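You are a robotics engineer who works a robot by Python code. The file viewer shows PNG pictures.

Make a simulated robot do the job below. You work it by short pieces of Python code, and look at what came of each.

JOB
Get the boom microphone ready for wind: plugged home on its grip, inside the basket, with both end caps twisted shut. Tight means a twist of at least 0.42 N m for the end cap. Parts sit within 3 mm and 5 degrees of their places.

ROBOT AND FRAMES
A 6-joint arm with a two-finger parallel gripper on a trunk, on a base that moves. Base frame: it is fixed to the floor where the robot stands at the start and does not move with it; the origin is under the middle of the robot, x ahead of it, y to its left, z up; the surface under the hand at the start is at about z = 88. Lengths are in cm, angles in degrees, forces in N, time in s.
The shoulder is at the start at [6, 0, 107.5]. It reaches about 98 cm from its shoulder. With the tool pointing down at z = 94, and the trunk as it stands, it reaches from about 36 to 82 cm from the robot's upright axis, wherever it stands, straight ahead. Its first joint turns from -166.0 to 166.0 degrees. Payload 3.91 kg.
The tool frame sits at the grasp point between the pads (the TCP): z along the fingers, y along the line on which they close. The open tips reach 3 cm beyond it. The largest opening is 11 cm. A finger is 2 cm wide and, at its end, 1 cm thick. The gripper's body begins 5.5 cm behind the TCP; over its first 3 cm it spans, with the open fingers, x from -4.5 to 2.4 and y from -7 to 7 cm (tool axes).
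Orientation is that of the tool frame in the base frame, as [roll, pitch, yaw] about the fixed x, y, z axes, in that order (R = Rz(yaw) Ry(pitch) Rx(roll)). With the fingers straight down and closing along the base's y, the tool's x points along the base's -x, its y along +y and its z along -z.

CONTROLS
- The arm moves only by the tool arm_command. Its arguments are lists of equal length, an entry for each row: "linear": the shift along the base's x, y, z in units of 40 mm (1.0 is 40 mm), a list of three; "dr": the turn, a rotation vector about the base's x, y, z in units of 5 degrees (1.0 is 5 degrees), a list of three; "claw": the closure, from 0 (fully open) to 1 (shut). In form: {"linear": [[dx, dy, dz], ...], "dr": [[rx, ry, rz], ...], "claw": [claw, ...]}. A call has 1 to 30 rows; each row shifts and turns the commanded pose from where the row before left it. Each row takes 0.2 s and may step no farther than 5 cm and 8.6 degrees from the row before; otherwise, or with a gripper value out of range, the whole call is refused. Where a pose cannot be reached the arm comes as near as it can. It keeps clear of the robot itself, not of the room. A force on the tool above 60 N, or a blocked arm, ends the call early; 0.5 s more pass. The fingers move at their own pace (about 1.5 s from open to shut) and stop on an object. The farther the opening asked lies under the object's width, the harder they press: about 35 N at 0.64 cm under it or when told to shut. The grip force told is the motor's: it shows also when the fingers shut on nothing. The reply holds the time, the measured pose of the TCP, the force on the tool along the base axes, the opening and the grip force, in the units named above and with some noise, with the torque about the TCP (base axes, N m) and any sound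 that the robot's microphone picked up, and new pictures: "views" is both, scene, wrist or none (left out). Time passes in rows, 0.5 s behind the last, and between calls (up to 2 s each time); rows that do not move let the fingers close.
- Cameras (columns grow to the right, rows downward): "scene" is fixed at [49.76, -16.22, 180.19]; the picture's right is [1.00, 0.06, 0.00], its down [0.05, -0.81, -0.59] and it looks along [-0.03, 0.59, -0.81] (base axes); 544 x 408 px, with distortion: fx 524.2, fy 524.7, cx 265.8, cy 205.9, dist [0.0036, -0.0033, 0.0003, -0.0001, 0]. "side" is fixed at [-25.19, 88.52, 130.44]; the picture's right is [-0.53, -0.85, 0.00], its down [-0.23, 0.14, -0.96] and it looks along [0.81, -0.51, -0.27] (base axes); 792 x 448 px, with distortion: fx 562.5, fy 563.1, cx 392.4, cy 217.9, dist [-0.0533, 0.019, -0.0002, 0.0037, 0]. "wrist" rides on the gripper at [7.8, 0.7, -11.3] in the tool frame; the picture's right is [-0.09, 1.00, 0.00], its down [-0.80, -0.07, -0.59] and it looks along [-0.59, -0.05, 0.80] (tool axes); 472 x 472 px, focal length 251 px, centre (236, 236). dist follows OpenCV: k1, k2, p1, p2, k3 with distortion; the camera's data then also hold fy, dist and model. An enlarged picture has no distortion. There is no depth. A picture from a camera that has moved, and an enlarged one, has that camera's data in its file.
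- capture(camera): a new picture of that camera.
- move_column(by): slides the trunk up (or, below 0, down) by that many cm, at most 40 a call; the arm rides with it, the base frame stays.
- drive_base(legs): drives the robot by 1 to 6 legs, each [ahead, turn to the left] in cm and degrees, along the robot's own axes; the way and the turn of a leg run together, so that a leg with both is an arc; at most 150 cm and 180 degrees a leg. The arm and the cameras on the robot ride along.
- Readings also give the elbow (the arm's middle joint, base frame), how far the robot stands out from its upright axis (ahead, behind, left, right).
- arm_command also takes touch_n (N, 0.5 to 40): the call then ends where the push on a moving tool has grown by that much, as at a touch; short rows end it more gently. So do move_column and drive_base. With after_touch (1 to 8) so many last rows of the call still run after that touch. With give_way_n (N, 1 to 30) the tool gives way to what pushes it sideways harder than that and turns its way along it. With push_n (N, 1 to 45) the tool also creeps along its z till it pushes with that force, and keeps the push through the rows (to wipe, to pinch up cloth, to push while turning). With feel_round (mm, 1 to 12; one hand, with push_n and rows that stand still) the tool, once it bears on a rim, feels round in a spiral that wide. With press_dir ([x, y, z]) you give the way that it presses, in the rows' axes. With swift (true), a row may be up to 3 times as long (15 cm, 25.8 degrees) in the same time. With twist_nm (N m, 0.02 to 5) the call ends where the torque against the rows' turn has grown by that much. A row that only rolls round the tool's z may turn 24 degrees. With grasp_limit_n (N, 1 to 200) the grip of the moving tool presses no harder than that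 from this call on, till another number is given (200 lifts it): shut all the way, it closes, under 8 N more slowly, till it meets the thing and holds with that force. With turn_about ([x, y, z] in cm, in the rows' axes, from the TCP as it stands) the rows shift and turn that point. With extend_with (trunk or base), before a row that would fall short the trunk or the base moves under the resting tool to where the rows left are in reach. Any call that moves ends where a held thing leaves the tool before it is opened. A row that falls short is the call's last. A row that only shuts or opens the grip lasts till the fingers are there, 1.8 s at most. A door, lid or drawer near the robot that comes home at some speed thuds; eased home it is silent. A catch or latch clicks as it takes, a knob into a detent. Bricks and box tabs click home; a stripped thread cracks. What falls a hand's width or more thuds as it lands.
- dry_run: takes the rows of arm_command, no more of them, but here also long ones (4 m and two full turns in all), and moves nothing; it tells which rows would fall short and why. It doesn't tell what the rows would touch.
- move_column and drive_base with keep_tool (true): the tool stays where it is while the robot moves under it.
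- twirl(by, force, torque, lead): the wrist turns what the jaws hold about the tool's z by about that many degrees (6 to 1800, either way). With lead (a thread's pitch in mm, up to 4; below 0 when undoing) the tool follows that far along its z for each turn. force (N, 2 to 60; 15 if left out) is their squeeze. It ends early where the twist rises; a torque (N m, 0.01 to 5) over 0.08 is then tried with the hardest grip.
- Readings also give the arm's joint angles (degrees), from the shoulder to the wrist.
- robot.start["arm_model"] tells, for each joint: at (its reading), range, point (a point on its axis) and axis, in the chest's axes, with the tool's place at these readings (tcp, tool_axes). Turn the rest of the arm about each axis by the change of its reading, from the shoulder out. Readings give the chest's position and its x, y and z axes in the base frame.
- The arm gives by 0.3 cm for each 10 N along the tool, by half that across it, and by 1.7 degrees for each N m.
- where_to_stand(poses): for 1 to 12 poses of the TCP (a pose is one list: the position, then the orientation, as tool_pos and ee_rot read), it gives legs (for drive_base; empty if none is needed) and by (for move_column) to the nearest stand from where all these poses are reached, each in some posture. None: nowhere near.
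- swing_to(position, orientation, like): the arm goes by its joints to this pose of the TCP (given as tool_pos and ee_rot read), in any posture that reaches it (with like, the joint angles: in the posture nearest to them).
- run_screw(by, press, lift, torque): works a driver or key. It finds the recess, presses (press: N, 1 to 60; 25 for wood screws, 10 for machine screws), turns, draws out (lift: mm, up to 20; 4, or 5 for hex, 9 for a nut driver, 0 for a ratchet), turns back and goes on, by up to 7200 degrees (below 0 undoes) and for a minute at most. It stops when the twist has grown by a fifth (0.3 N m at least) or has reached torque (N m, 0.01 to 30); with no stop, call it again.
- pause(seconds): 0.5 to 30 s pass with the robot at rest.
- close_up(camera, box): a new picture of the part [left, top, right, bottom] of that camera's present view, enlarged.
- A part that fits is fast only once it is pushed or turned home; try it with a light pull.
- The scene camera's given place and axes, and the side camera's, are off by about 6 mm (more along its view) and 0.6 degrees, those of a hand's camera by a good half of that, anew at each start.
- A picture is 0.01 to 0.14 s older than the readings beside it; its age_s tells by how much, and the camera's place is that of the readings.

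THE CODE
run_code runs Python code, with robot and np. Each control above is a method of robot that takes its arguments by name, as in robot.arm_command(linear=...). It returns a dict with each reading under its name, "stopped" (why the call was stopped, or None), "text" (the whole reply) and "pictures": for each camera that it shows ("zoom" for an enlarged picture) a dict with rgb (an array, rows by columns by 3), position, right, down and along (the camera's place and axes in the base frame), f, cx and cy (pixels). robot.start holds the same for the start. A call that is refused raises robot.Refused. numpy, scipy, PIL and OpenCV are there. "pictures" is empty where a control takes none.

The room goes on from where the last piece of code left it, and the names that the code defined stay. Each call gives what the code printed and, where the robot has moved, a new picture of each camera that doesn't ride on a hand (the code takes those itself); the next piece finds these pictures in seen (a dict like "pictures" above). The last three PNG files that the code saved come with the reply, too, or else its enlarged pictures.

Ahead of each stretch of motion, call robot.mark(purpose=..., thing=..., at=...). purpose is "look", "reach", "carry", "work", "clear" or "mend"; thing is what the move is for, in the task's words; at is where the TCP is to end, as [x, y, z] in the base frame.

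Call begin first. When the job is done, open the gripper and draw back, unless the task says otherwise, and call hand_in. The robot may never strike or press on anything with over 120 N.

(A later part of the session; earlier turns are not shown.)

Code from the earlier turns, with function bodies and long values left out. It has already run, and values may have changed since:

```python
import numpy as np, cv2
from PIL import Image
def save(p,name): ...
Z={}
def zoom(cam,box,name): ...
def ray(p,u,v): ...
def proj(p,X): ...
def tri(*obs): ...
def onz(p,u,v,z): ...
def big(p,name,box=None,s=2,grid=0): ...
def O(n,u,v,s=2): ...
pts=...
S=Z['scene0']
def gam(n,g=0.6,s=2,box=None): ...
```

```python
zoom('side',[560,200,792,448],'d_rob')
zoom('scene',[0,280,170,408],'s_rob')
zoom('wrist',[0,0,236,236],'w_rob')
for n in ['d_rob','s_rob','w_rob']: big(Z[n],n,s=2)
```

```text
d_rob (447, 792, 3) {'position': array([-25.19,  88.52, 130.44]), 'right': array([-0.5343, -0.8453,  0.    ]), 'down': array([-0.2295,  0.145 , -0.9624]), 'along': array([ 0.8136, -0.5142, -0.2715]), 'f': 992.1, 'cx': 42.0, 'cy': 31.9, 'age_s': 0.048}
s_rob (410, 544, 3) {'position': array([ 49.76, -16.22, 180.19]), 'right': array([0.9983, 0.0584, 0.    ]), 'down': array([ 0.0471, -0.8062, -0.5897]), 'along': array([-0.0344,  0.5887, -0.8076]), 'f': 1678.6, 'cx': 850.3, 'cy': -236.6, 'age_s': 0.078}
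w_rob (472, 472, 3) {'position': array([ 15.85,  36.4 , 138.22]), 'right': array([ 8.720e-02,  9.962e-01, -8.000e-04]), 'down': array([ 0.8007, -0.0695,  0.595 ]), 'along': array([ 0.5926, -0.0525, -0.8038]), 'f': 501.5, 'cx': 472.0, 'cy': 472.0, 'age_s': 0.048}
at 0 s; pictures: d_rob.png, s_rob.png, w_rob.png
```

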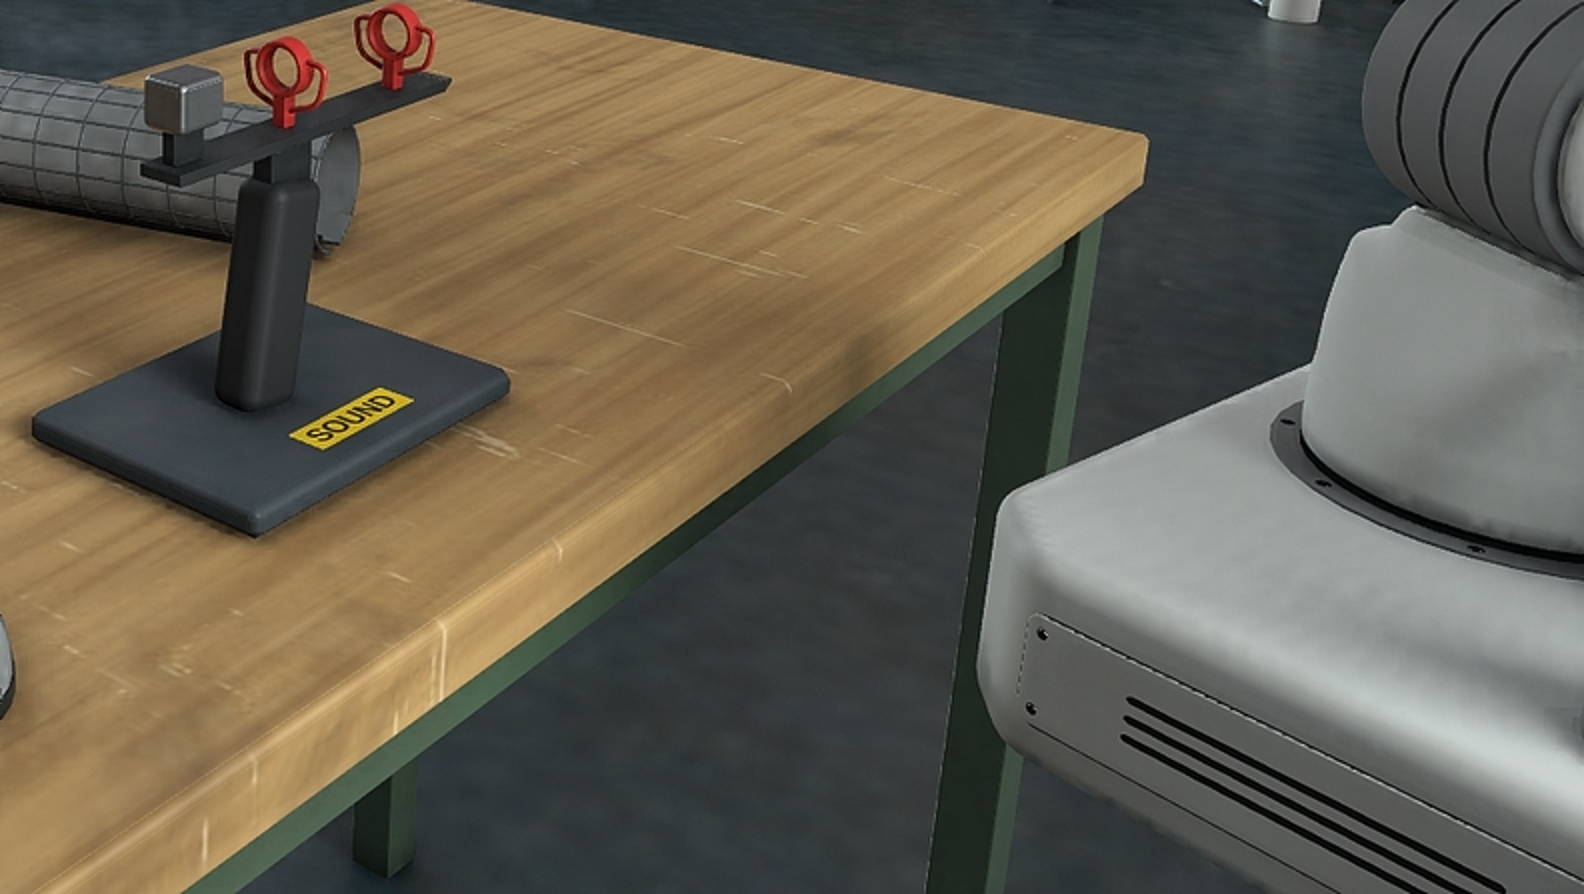

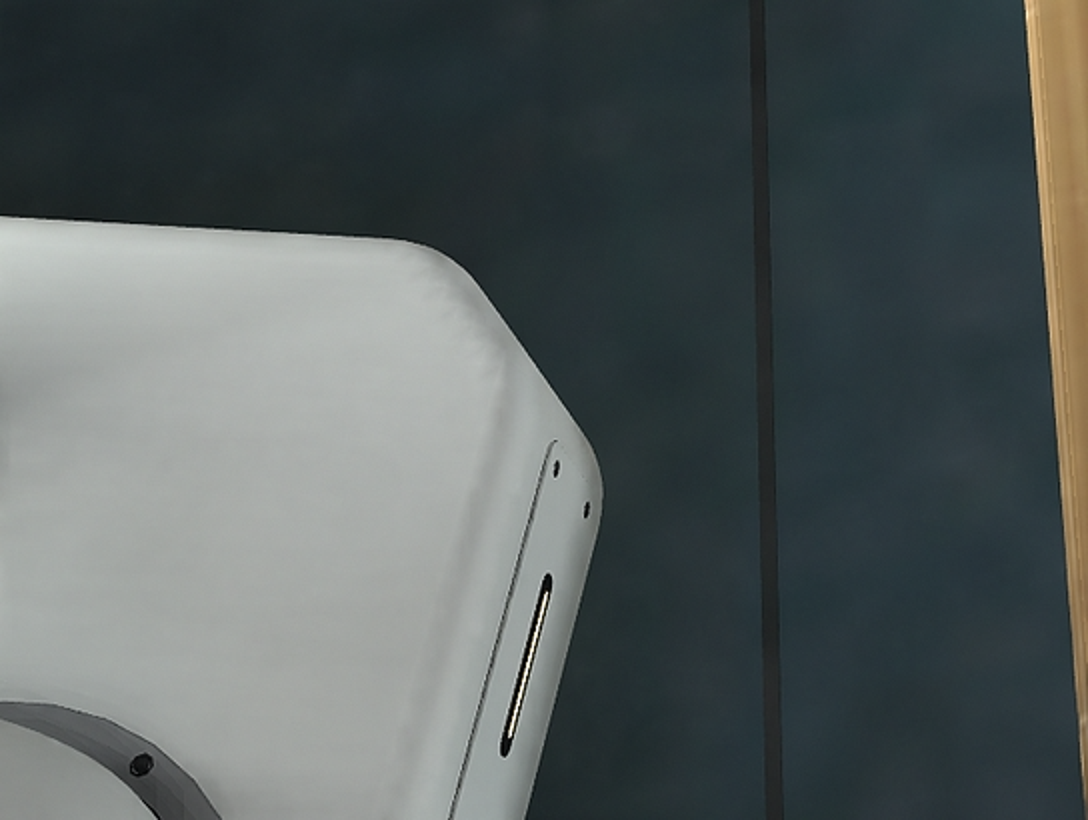

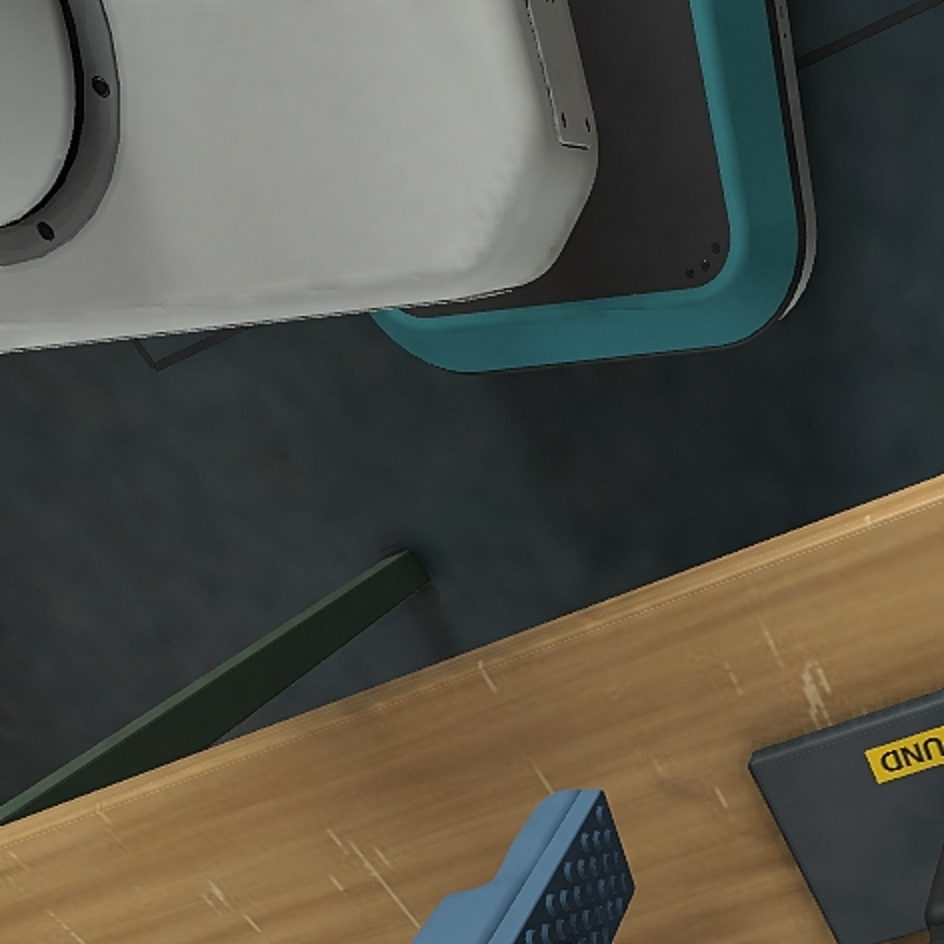

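```python
print(tri(O('d_rob',1042,633),O('s_rob',556,468),O('w_rob',564,120)))
print(tri(O('d_rob',1031,708),O('s_rob',587,510),O('w_rob',588,126)))
print(onz(*O('s_rob',400,238),89.5),onz(*O('s_rob',0,217),89.5))
from scipy.spatial.transform import Rotation as Rot
from scipy.optimize import least_squares
AM=robot.start['arm_model']
def fk(q,full=False):
    # chest frame
    R=np.eye(3);t=np.zeros(3);P=[]
    for i in range(7):
        ax=np.array(AM['axis'][i]);p=np.array(AM['point'][i])
        P.append(R@p+t)
        if np.linalg.norm(ax)<.5: continue
        Ri=Rot.from_rotvec(ax/np.linalg.norm(ax)*np.radians(q[i]-AM['at'][i])).as_matrix()
        t=t+R@(p-Ri@p);R=R@Ri
    T=R@np.array(AM['tcp'])+t; Rt=R@np.array(AM['tool_axes']).T
    return (T,Rt,P) if full else (T,Rt)
print(fk([0,0,0,0,0,0,0],True))
print(fk([0,0,0,90,0,90,0]))
```

```text
(array([13.28, 18.98, 85.5 ]), [1.57, 1.99, 2.59])
(array([13.3 , 18.95, 82.08]), [1.53, 1.97, 2.6])
[ 9.75 22.24 89.5 ] [-2.05 22.2  89.5 ]
(array([ 6.01294395e+00, -1.70533621e-02,  9.75218348e+01]), array([[ 9.99999999e-01, -6.62578312e-05,  1.30280305e-04],
       [ 6.62610102e-05,  1.00000000e+00, -1.01159241e-04],
       [-1.30283602e-04,  1.01157874e-04,  9.99999996e-01]]), [array([ 6.000e+00, -1.000e-02, -1.598e+01]), array([ 6.00143475, -0.01089184,  0.01999991]), array([ 6.00343380e+00, -9.92220807e-03,  1.20140857e+01]), array([ 9.78576478e+00, -1.36888719e-02,  4.00143975e+01]), array([ 6.00405745e+00, -1.12340614e-02,  5.18538943e+01]), array([ 6.00798551e+00, -1.39478597e-02,  7.70218357e+01]), array([ 6.00983495e+00, -1.43379369e-02,  8.40218355e+01])])
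(array([ 4.67882445e+01, -9.52553292e-03,  2.32921776e+01]), array([[-9.99999997e-01, -1.00005941e-04, -1.30272753e-04],
       [-1.00017287e-04,  1.00000000e+00,  1.03136609e-05],
       [ 1.30281720e-04,  1.03366890e-05, -1.00000000e+00]]))
at 0 s; pictures: none, as the robot has not moved
```

```python
print(tri(O('d_rob',1042,633),O('w_rob',564,120)))
A0=np.array([-0.240,0.971,0]);A0/=np.linalg.norm(A0);N0=np.array([A0[1],-A0[0],0]);UP=np.array([0,0,1.])
def Rz(d): return Rot.from_euler('z',d,degrees=True).as_matrix()
def Ry(d): return Rot.from_euler('y',d,degrees=True).as_matrix()
def Rax(ax,d): ax=np.array(ax,float);return Rot.from_rotvec(ax/np.linalg.norm(ax)*np.radians(d)).as_matrix()
L1=np.hypot(3.78,40.0);a1=np.degrees(np.arctan2(3.78,40.0));L2=np.hypot(3.78,37.0);a2=np.degrees(np.arctan2(-3.78,37.0))
def ik(T,R,base,h):
    # base=(x,y,heading), h=shoulder z ; returns both wrist flips
    Rb=Rz(base[2]);T=Rb.T@(np.array(T)-np.array([base[0],base[1],h]));R=Rb.T@R
    W=T-20.5*R[:,2]-np.array([6,0,0]);yaw=np.degrees(np.arctan2(W[1],W[0]));r=np.hypot(W[0],W[1]);d=np.linalg.norm(W)
    c=(d*d-L1*L1-L2*L2)/(2*L1*L2)
    if abs(c)>1: return None
    e=np.degrees(np.arccos(c));ph=np.degrees(np.arctan2(r,W[2]))-np.degrees(np.arctan2(L2*np.sin(np.radians(e)),L1+L2*c))
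    q2=ph-a1;q4=e+a1-a2
    M=(Rz(yaw)@Ry(q2+q4)).T@R
    z1,y,z2=Rot.from_matrix(M).as_euler('ZYZ',degrees=True)
    w=lambda x:(x+180)%360-180
    return np.array([-yaw,q2,0,q4,w(z1),y,w(z2)]),np.array([-yaw,q2,0,q4,w(z1+180),-y,w(z2+180)]),d
R0=Rot.from_euler('xyz',robot.start['ee_rot'],degrees=True).as_matrix()
print(ik(robot.start['tool_pos'],R0,(0.02,0.14,0),107.5))
def Rzx(z,x):
    z=np.array(z,float);z/=np.linalg.norm(z);x=np.array(x,float);x=x-z*(x@z);x/=np.linalg.norm(x);return np.stack([x,np.cross(z,x),z],1)
def G(n,s,z): return N0*n+A0*s+UP*z
DN=Rzx([0,0,-1],[1,0,0])
poses={'mic':([50.8,72,92],DN),'mic0':(G(49.4,-10,107),DN),'bask':([69,18,93],DN),'b0':(G(49.4,-6,107),DN),'c1':([31.9,60,95],DN),'c2':([65.2,67.4,95],DN),
'front':(G(49.4,-1,106.5),Rzx(A0,UP)),'front0':(G(49.4,-5,106.5),Rzx(A0,UP)),'rear':(G(49.4,41.5,106.5),Rzx(-A0,UP)),'rear0':(G(49.4,45.5,106.5),Rzx(-A0,UP))}
for h in (107.5,118.5):
  for n in (6,10,14,18):
    for s in (10,15,20,25,30,35,40):
        sh=G(n,s,0);b=(sh[0],sh[1]-6,90);out=[]
        for k,(T,R) in poses.items():
            r=ik(T,R,b,h); out.append(k+(':--' if r is None else ':%d/%d'%(r[2],r[0][5])))
        print(h,n,s,' '.join(out))
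```

```text
(array([11.96, 22.09, 89.05]), [0.17, 0.17])
(array([-63.6540028 ,  -1.71891261,   0.        ,  97.63745874,
         0.        ,  84.08145387,  63.6540028 ]), array([ -63.6540028 ,   -1.71891261,    0.        ,   97.63745874,
       -180.        ,  -84.08145387, -116.3459972 ]), np.float64(56.43521684196846))
107.5 6 10 mic:77/85 mic0:51/56 bask:66/56 b0:50/55 c1:57/47 c2:-- front:53/109 front0:56/112 rear:67/127 rear0:70/132
107.5 6 15 mic:74/71 mic0:53/57 bask:67/58 b0:52/56 c1:53/44 c2:-- front:56/113 front0:59/116 rear:63/122 rear0:66/126
107.5 6 20 mic:71/64 mic0:56/59 bask:68/59 b0:54/58 c1:50/41 c2:-- front:60/117 front0:62/121 rear:60/118 rear0:63/121
107.5 6 25 mic:69/60 mic0:59/61 bask:69/62 b0:56/60 c1:47/38 c2:-- front:63/122 front0:66/126 rear:57/113 rear0:59/117
107.5 6 30 mic:66/56 mic0:62/64 bask:71/66 b0:59/62 c1:45/36 c2:76/81 front:67/127 front0:70/131 rear:53/109 rear0:56/113
107.5 6 35 mic:64/54 mic0:65/68 bask:73/70 b0:62/65 c1:43/35 c2:75/76 front:71/133 front0:74/138 rear:51/106 rear0:53/109
107.5 6 40 mic:63/52 mic0:69/73 bask:76/78 b0:66/69 c1:41/34 c2:74/74 front:75/139 front0:-- rear:48/102 rear0:50/105
107.5 10 10 mic:74/70 mic0:48/54 bask:62/51 b0:46/53 c1:54/45 c2:-- front:50/108 front0:53/111 rear:65/127 rear0:68/131
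107.5 10 15 mic:71/63 mic0:50/55 bask:63/52 b0:48/54 c1:50/41 c2:-- front:53/112 front0:56/116 rear:61/122 rear0:64/126
107.5 10 20 mic:68/58 mic0:53/57 bask:64/54 b0:51/56 c1:47/38 c2:76/79 front:57/117 front0:60/120 rear:57/117 rear0:60/121
107.5 10 25 mic:65/55 mic0:56/59 bask:66/56 b0:53/57 c1:44/36 c2:74/73 front:60/121 front0:64/125 rear:54/113 rear0:56/116
107.5 10 30 mic:63/51 mic0:59/62 bask:68/59 b0:56/60 c1:41/34 c2:72/69 front:64/126 front0:68/131 rear:50/109 rear0:53/112
107.5 10 35 mic:61/49 mic0:63/65 bask:70/63 b0:60/62 c1:39/32 c2:71/67 front:68/132 front0:72/137 rear:47/105 rear0:50/108
107.5 10 40 mic:59/47 mic0:66/69 bask:72/68 b0:63/66 c1:37/31 c2:70/65 front:73/138 front0:76/145 rear:45/102 rear0:47/104
107.5 14 10 mic:71/64 mic0:45/53 bask:58/47 b0:43/52 c1:51/42 c2:77/84 front:47/108 front0:50/111 rear:62/126 rear0:66/130
107.5 14 15 mic:67/58 mic0:47/54 bask:59/48 b0:45/53 c1:48/39 c2:74/74 front:50/112 front0:53/115 rear:58/121 rear0:62/125
107.5 14 20 mic:64/54 mic0:50/55 bask:60/49 b0:48/54 c1:44/36 c2:72/68 front:54/116 front0:57/120 rear:54/116 rear0:58/120
107.5 14 25 mic:62/50 mic0:53/57 bask:62/51 b0:51/55 c1:41/33 c2:70/65 front:58/120 front0:61/124 rear:51/112 rear0:54/115
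107.5 14 30 mic:59/47 mic0:57/60 bask:64/54 b0:54/58 c1:38/31 c2:68/62 front:62/125 front0:65/130 rear:47/108 rear0:50/111
107.5 14 35 mic:57/45 mic0:60/63 bask:66/57 b0:57/60 c1:35/30 c2:67/60 front:66/131 front0:70/136 rear:44/104 rear0:47/107
107.5 14 40 mic:55/43 mic0:64/67 bask:69/62 b0:61/63 c1:34/29 c2:66/59 front:70/137 front0:74/144 rear:41/101 rear0:43/104
107.5 18 10 mic:68/59 mic0:42/52 bask:54/42 b0:40/51 c1:49/40 c2:73/71 front:44/107 front0:47/110 rear:60/125 rear0:64/130
107.5 18 15 mic:64/54 mic0:44/52 bask:55/43 b0:42/52 c1:45/37 c2:71/66 front:48/111 front0:51/114 rear:56/120 rear0:59/124
107.5 18 20 mic:61/50 mic0:47/54 bask:56/45 b0:45/53 c1:41/34 c2:68/62 front:52/115 front0:55/119 rear:52/116 rear0:55/119
107.5 18 25 mic:58/46 mic0:51/55 bask:58/47 b0:48/54 c1:38/31 c2:66/59 front:56/120 front0:59/124 rear:48/111 rear0:51/115
107.5 18 30 mic:56/43 mic0:54/58 bask:61/50 b0:51/56 c1:35/29 c2:65/57 front:60/125 front0:63/129 rear:44/107 rear0:47/110
107.5 18 35 mic:53/41 mic0:58/61 bask:63/53 b0:55/58 c1:32/28 c2:63/55 front:64/130 front0:68/135 rear:41/103 rear0:44/106
107.5 18 40 mic:51/39 mic0:62/64 bask:66/57 b0:59/61 c1:30/27 c2:62/54 front:69/137 front0:72/143 rear:38/100 rear0:40/103
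118.5 6 10 mic:77/78 mic0:48/40 bask:66/47 b0:47/39 c1:56/36 c2:-- front:54/104 front0:57/107 rear:68/123 rear0:71/128
118.5 6 15 mic:74/62 mic0:50/42 bask:66/48 b0:49/41 c1:53/31 c2:-- front:57/108 front0:60/111 rear:65/117 rear0:68/122
118.5 6 20 mic:71/56 mic0:53/45 bask:68/50 b0:51/43 c1:49/28 c2:-- front:61/112 front0:64/116 rear:61/112 rear0:64/116
118.5 6 25 mic:69/51 mic0:56/48 bask:69/53 b0:54/45 c1:47/25 c2:-- front:64/117 front0:67/121 rear:58/108 rear0:60/111
118.5 6 30 mic:66/47 mic0:59/51 bask:71/57 b0:57/48 c1:44/22 c2:76/71 front:68/122 front0:71/127 rear:55/104 rear0:57/107
118.5 6 35 mic:64/44 mic0:63/55 bask:73/62 b0:60/52 c1:42/19 c2:75/67 front:72/129 front0:75/135 rear:52/101 rear0:54/103
118.5 6 40 mic:63/42 mic0:66/60 bask:76/70 b0:63/56 c1:40/18 c2:74/64 front:76/137 front0:-- rear:50/98 rear0:51/100
118.5 10 10 mic:74/62 mic0:45/38 bask:62/41 b0:43/36 c1:53/32 c2:-- front:51/102 front0:54/105 rear:66/121 rear0:69/126
118.5 10 15 mic:71/55 mic0:47/40 bask:63/42 b0:45/38 c1:50/28 c2:-- front:55/106 front0:57/109 rear:62/116 rear0:65/120
118.5 10 20 mic:68/49 mic0:50/42 bask:64/44 b0:48/40 c1:46/24 c2:75/69 front:58/110 front0:61/114 rear:58/111 rear0:61/115
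118.5 10 25 mic:65/45 mic0:53/45 bask:66/47 b0:50/42 c1:43/21 c2:73/63 front:62/115 front0:65/120 rear:55/106 rear0:58/110
118.5 10 30 mic:63/42 mic0:56/48 bask:68/50 b0:54/45 c1:41/18 c2:72/60 front:65/121 front0:69/126 rear:52/102 rear0:54/106
118.5 10 35 mic:61/39 mic0:60/52 bask:70/54 b0:57/49 c1:38/15 c2:71/57 front:69/127 front0:73/133 rear:49/99 rear0:51/102
118.5 10 40 mic:59/36 mic0:64/56 bask:72/59 b0:61/53 c1:37/13 c2:70/55 front:74/135 front0:-- rear:46/96 rear0:48/98
118.5 14 10 mic:71/55 mic0:41/35 bask:58/36 b0:39/34 c1:51/29 c2:76/73 front:48/100 front0:51/103 rear:64/120 rear0:67/125
118.5 14 15 mic:68/49 mic0:44/37 bask:59/37 b0:42/36 c1:47/25 c2:74/64 front:52/104 front0:55/108 rear:60/114 rear0:63/119
118.5 14 20 mic:64/44 mic0:47/39 bask:60/39 b0:44/37 c1:43/21 c2:71/59 front:55/109 front0:58/113 rear:56/109 rear0:59/113
118.5 14 25 mic:62/40 mic0:50/42 bask:62/41 b0:47/40 c1:40/17 c2:70/55 front:59/114 front0:62/118 rear:52/105 rear0:55/108
118.5 14 30 mic:59/37 mic0:54/45 bask:64/44 b0:51/43 c1:37/14 c2:68/52 front:63/119 front0:66/124 rear:49/101 rear0:51/104
118.5 14 35 mic:57/34 mic0:57/49 bask:66/48 b0:54/46 c1:35/11 c2:67/50 front:67/125 front0:71/131 rear:46/97 rear0:48/100
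118.5 14 40 mic:55/32 mic0:61/53 bask:69/52 b0:58/50 c1:33/9 c2:66/49 front:71/133 front0:75/140 rear:43/94 rear0:45/96
118.5 18 10 mic:68/50 mic0:38/33 bask:54/31 b0:36/32 c1:49/27 c2:73/62 front:46/98 front0:48/102 rear:61/118 rear0:65/123
118.5 18 15 mic:64/44 mic0:41/35 bask:55/32 b0:38/33 c1:44/22 c2:70/56 front:49/103 front0:52/106 rear:57/113 rear0:61/117
118.5 18 20 mic:61/39 mic0:44/37 bask:56/34 b0:41/35 c1:41/18 c2:68/52 front:53/107 front0:56/111 rear:53/108 rear0:56/112
118.5 18 25 mic:58/35 mic0:47/40 bask:58/36 b0:45/38 c1:37/14 c2:66/49 front:57/112 front0:60/117 rear:49/103 rear0:53/107
118.5 18 30 mic:56/32 mic0:51/43 bask:60/39 b0:48/40 c1:34/10 c2:64/46 front:61/118 front0:64/123 rear:46/99 rear0:49/102
118.5 18 35 mic:53/29 mic0:55/47 bask:63/43 b0:52/44 c1:31/7 c2:63/44 front:65/124 front0:69/130 rear:43/95 rear0:45/98
118.5 18 40 mic:52/27 mic0:59/51 bask:66/47 b0:56/48 c1:29/5 c2:62/43 front:70/131 front0:73/138 rear:40/92 rear0:42/94
at 0 s; pictures: none, as the robot has not moved
```

```python
SIZE={'scene':(544,408),'side':(792,448),'wrist':(472,472)}
def mosaic(cam,box,k=3):
    """undistorted picture of the box, k times enlarged, from tiles"""
    W,H=SIZE[cam];w,h=W/k,H/k;tiles=[]
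    nx=max(1,int(np.ceil((box[2]-box[0]-w)/(w*0.85)))+1);ny=max(1,int(np.ceil((box[3]-box[1]-h)/(h*0.85)))+1)
    for y in np.linspace(box[1],max(box[1],box[3]-h),ny):
        for x in np.linspace(box[0],max(box[0],box[2]-w),nx):
            x=min(x,W-w);y=min(y,H-h)
            tiles.append(robot.close_up(camera=cam,box=[int(x),int(y),int(x+w),int(y+h)])['pictures']['zoom'])
    f=float(np.mean([t['f'] for t in tiles]))
    x0=min(-t['cx']/t['f'] for t in tiles);x1=max((W-1-t['cx'])/t['f'] for t in tiles)
    y0=min(-t['cy']/t['f'] for t in tiles);y1=max((t['rgb'].shape[0]-1-t['cy'])/t['f'] for t in tiles)
    cx,cy=-x0*f,-y0*f;sz=(int((x1-x0)*f)+1,int((y1-y0)*f)+1)
    acc=np.zeros((sz[1],sz[0],3),np.float32);ws=np.zeros((sz[1],sz[0]),np.float32)
    for t in tiles:
        s=f/t['f'];M=np.array([[s,0,cx-s*t['cx']],[0,s,cy-s*t['cy']]])
        hh,ww=t['rgb'].shape[:2]
        wt=np.minimum(np.minimum(np.arange(ww),np.arange(ww)[::-1])[None,:],np.minimum(np.arange(hh),np.arange(hh)[::-1])[:,None]).astype(np.float32)**3+1e-3
        wt=cv2.warpAffine(wt,M,sz);acc+=cv2.warpAffine(t['rgb'].astype(np.float32),M,sz,flags=cv2.INTER_CUBIC,borderMode=cv2.BORDER_REPLICATE)*wt[...,None];ws+=wt
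    p={'rgb':np.clip(acc/np.maximum(ws,1e-6)[...,None],0,255).astype(np.uint8),'f':f,'cx':cx,'cy':cy,'cam':cam}
    for a in('position','right','down','along'): p[a]=np.mean([t[a] for t in tiles],0)
    p['spread']=np.std([t['position'] for t in tiles],0)
    return p
import time;t0=time.time()
Z['S0']=mosaic('scene',[0,60,544,408],3)
Z['D0']=mosaic('side',[80,0,720,448],3)
Z['W0']=mosaic('wrist',[0,30,472,300],3)
print(time.time()-t0)
for n in['S0','D0','W0']: save(Z[n],n+'.png');print(n,Z[n]['rgb'].shape,{a:b for a,b in Z[n].items() if a!='rgb'})
r=robot.capture(camera='wrist');print(r.keys());print(r['text'])
```

```text
42.562007188797
S0 (1044, 1627, 3) {'f': 1569.9333333333334, 'cx': 795.2231130280351, 'cy': 438.2304651261756, 'cam': 'scene', 'position': array([ 49.76, -16.22, 180.19]), 'right': array([0.9983, 0.0584, 0.    ]), 'down': array([ 0.0471, -0.8062, -0.5897]), 'along': array([-0.0344,  0.5887, -0.8076]), 'spread': array([0.00000000e+00, 0.00000000e+00, 2.84217094e-14])}
D0 (1347, 1929, 3) {'f': 1649.533333333333, 'cx': 948.3358396922885, 'cy': 654.5702931009797, 'cam': 'side', 'position': array([-25.19,  88.52, 130.44]), 'right': array([-0.5343, -0.8453,  0.    ]), 'down': array([-0.2295,  0.145 , -0.9624]), 'along': array([ 0.8136, -0.5142, -0.2715]), 'spread': array([0.00000000e+00, 0.00000000e+00, 2.84217094e-14])}
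W0 (808, 1411, 3) {'f': 749.6875, 'cx': 705.6291871185991, 'cy': 617.3838189160325, 'cam': 'wrist', 'position': array([ 15.85,  36.4 , 138.22]), 'right': array([ 8.720e-02,  9.962e-01, -8.000e-04]), 'down': array([ 0.8007, -0.0695,  0.595 ]), 'along': array([ 0.5926, -0.0525, -0.8038]), 'spread': array([1.77635684e-15, 0.00000000e+00, 0.00000000e+00])}
dict_keys(['stopped', 'text', 'taken', 'pictures'])
taken
at 0 s; pictures: S0.png, D0.png, W0.png
```

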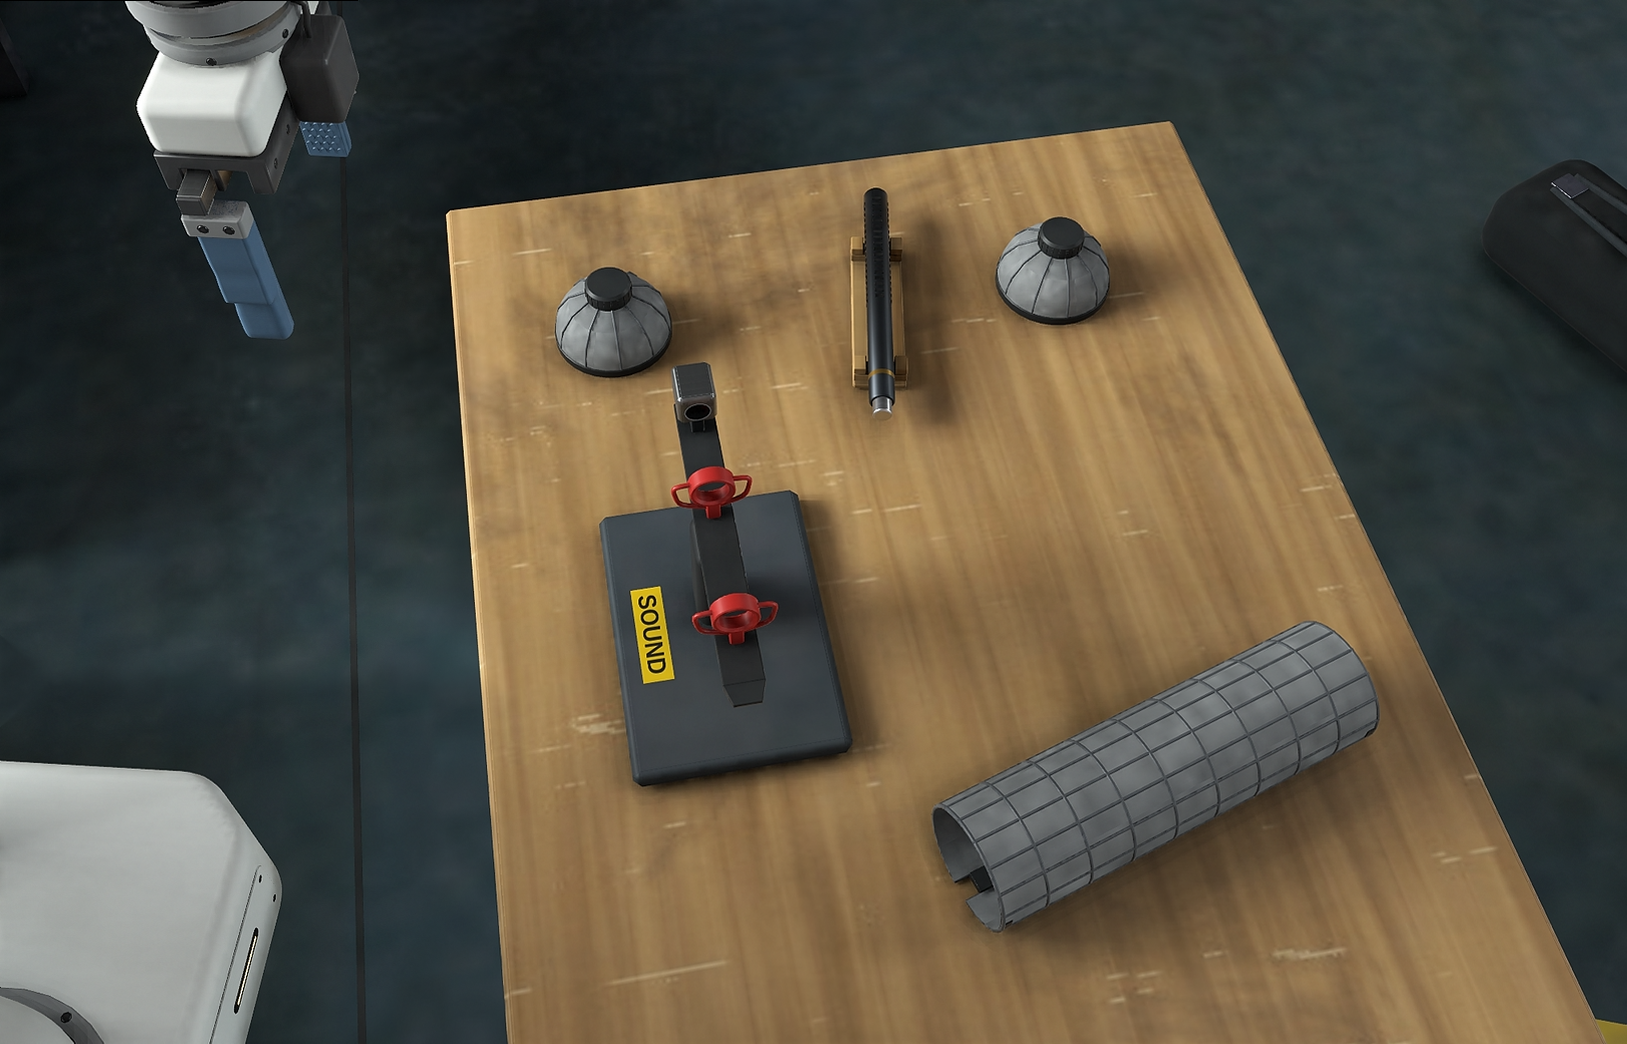

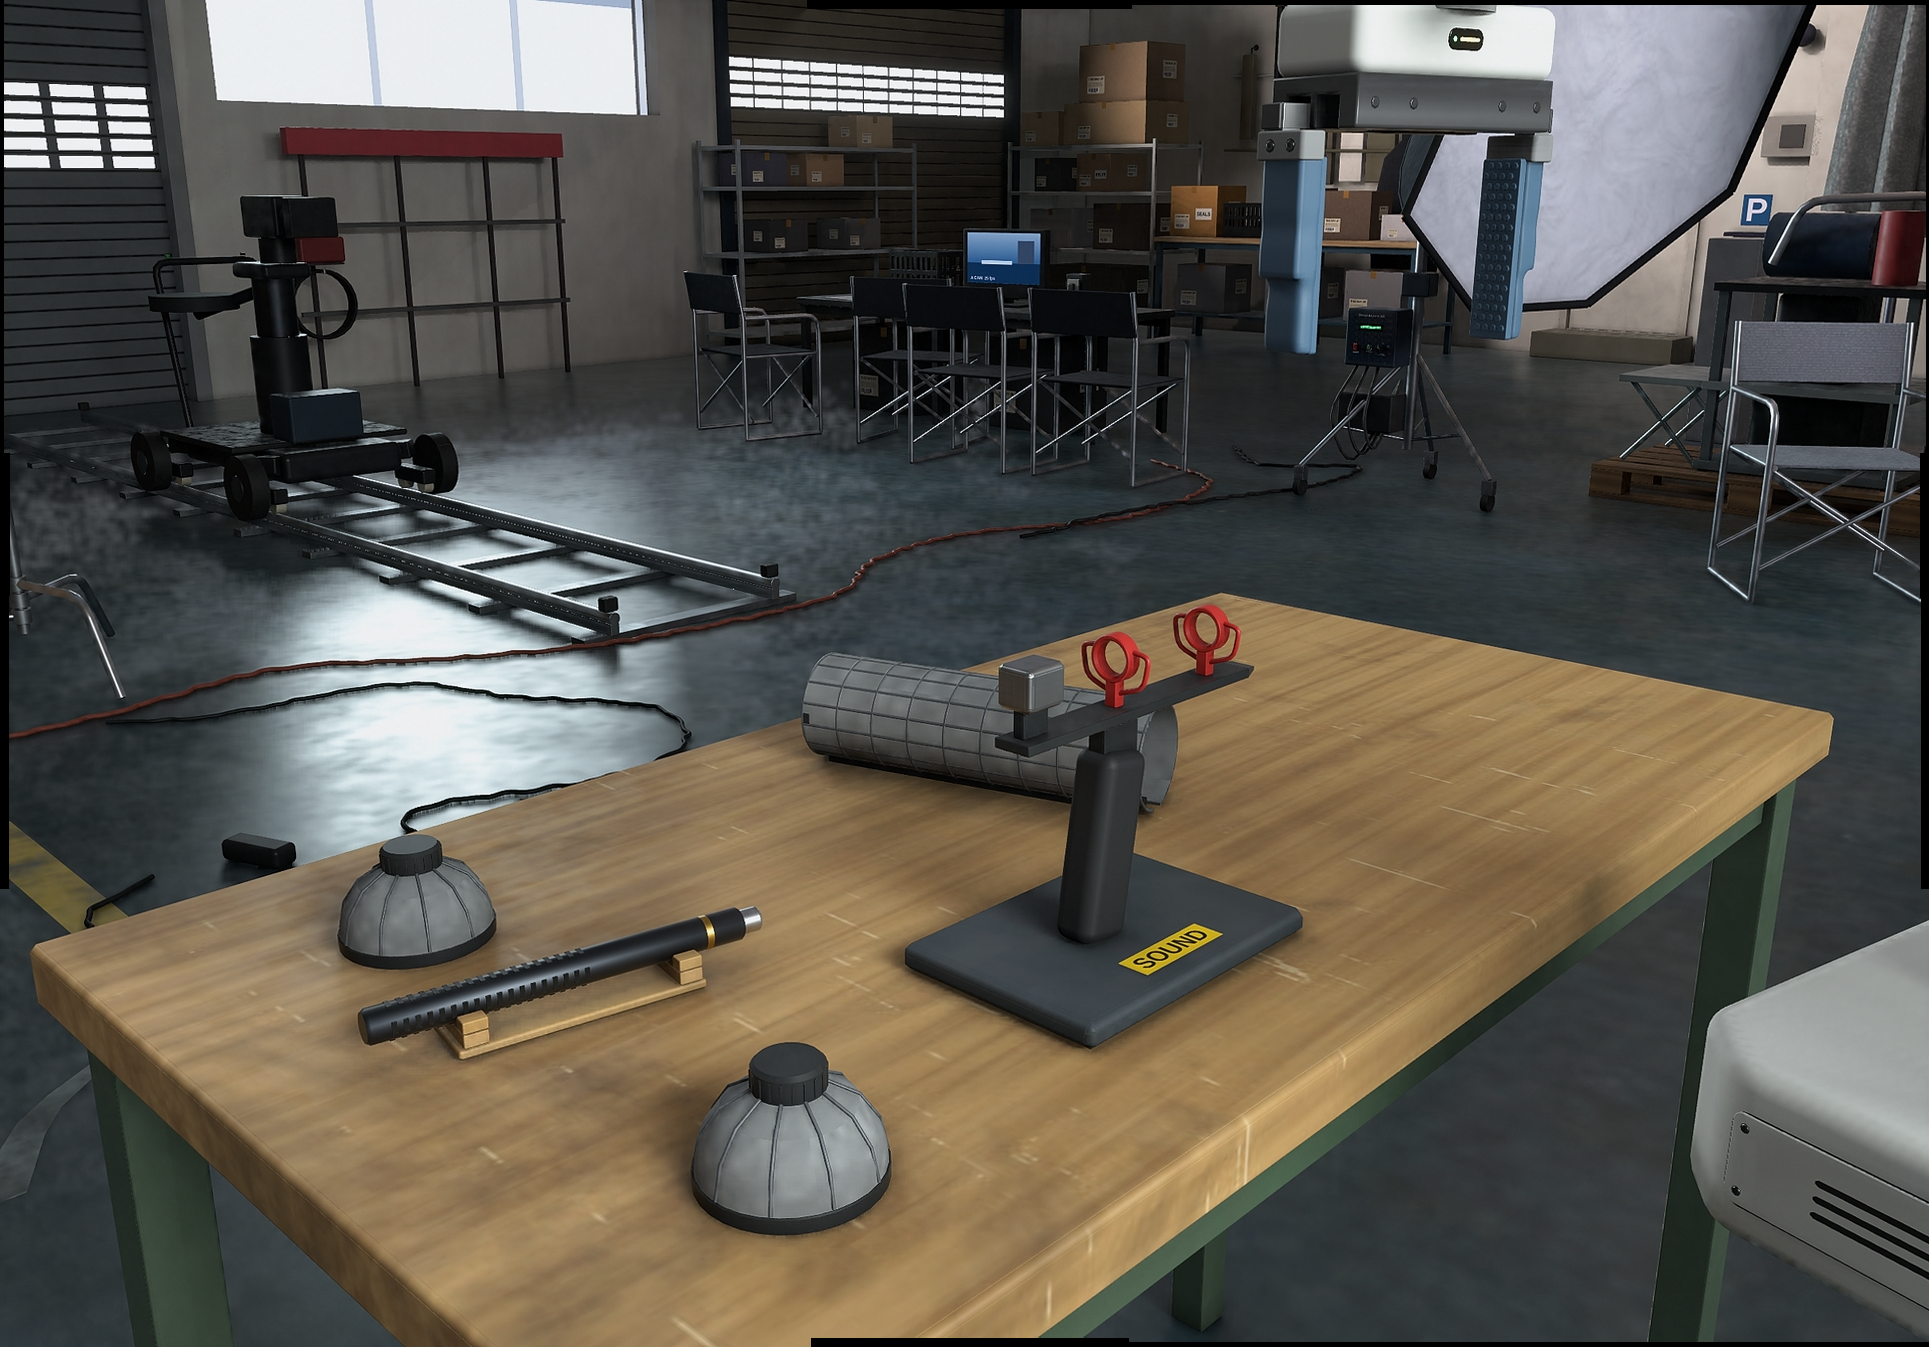

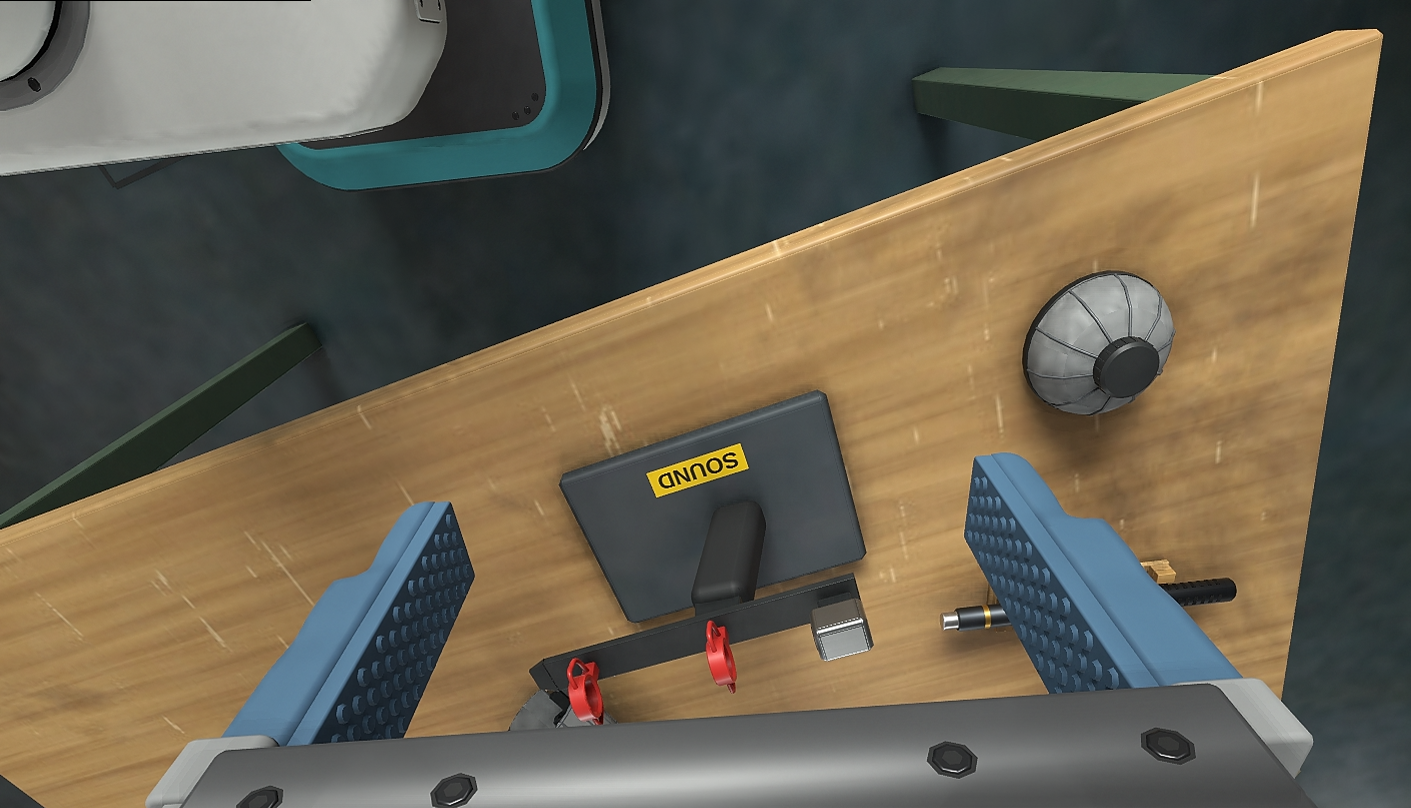

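```python
zoom('scene',[45,90,136,182],'s_fing');zoom('side',[480,50,612,125],'d_fing');Z['w_fing']=mosaic('wrist',[110,160,400,270],4)
big(Z['s_fing'],'s_fing');big(Z['d_fing'],'d_fing');big(Z['w_fing'],'w_fing',s=1.5)
Z['s_fing']['cam']='scene';Z['d_fing']['cam']='side'
```

```text
s_fing (410, 544, 3) {'position': array([ 49.76, -16.22, 180.19]), 'right': array([0.9983, 0.0584, 0.    ]), 'down': array([ 0.0471, -0.8062, -0.5897]), 'along': array([-0.0344,  0.5887, -0.8076]), 'f': 2336.9, 'cx': 1053.0, 'cy': 515.8, 'age_s': 0.078}
d_fing (447, 792, 3) {'position': array([-25.19,  88.52, 130.44]), 'right': array([-0.5343, -0.8453,  0.    ]), 'down': array([-0.2295,  0.145 , -0.9624]), 'along': array([ 0.8136, -0.5142, -0.2715]), 'f': 3296.1, 'cx': -508.4, 'cy': 991.6, 'age_s': 0.048}
at 0 s; pictures: s_fing.png, d_fing.png, w_fing.png
```

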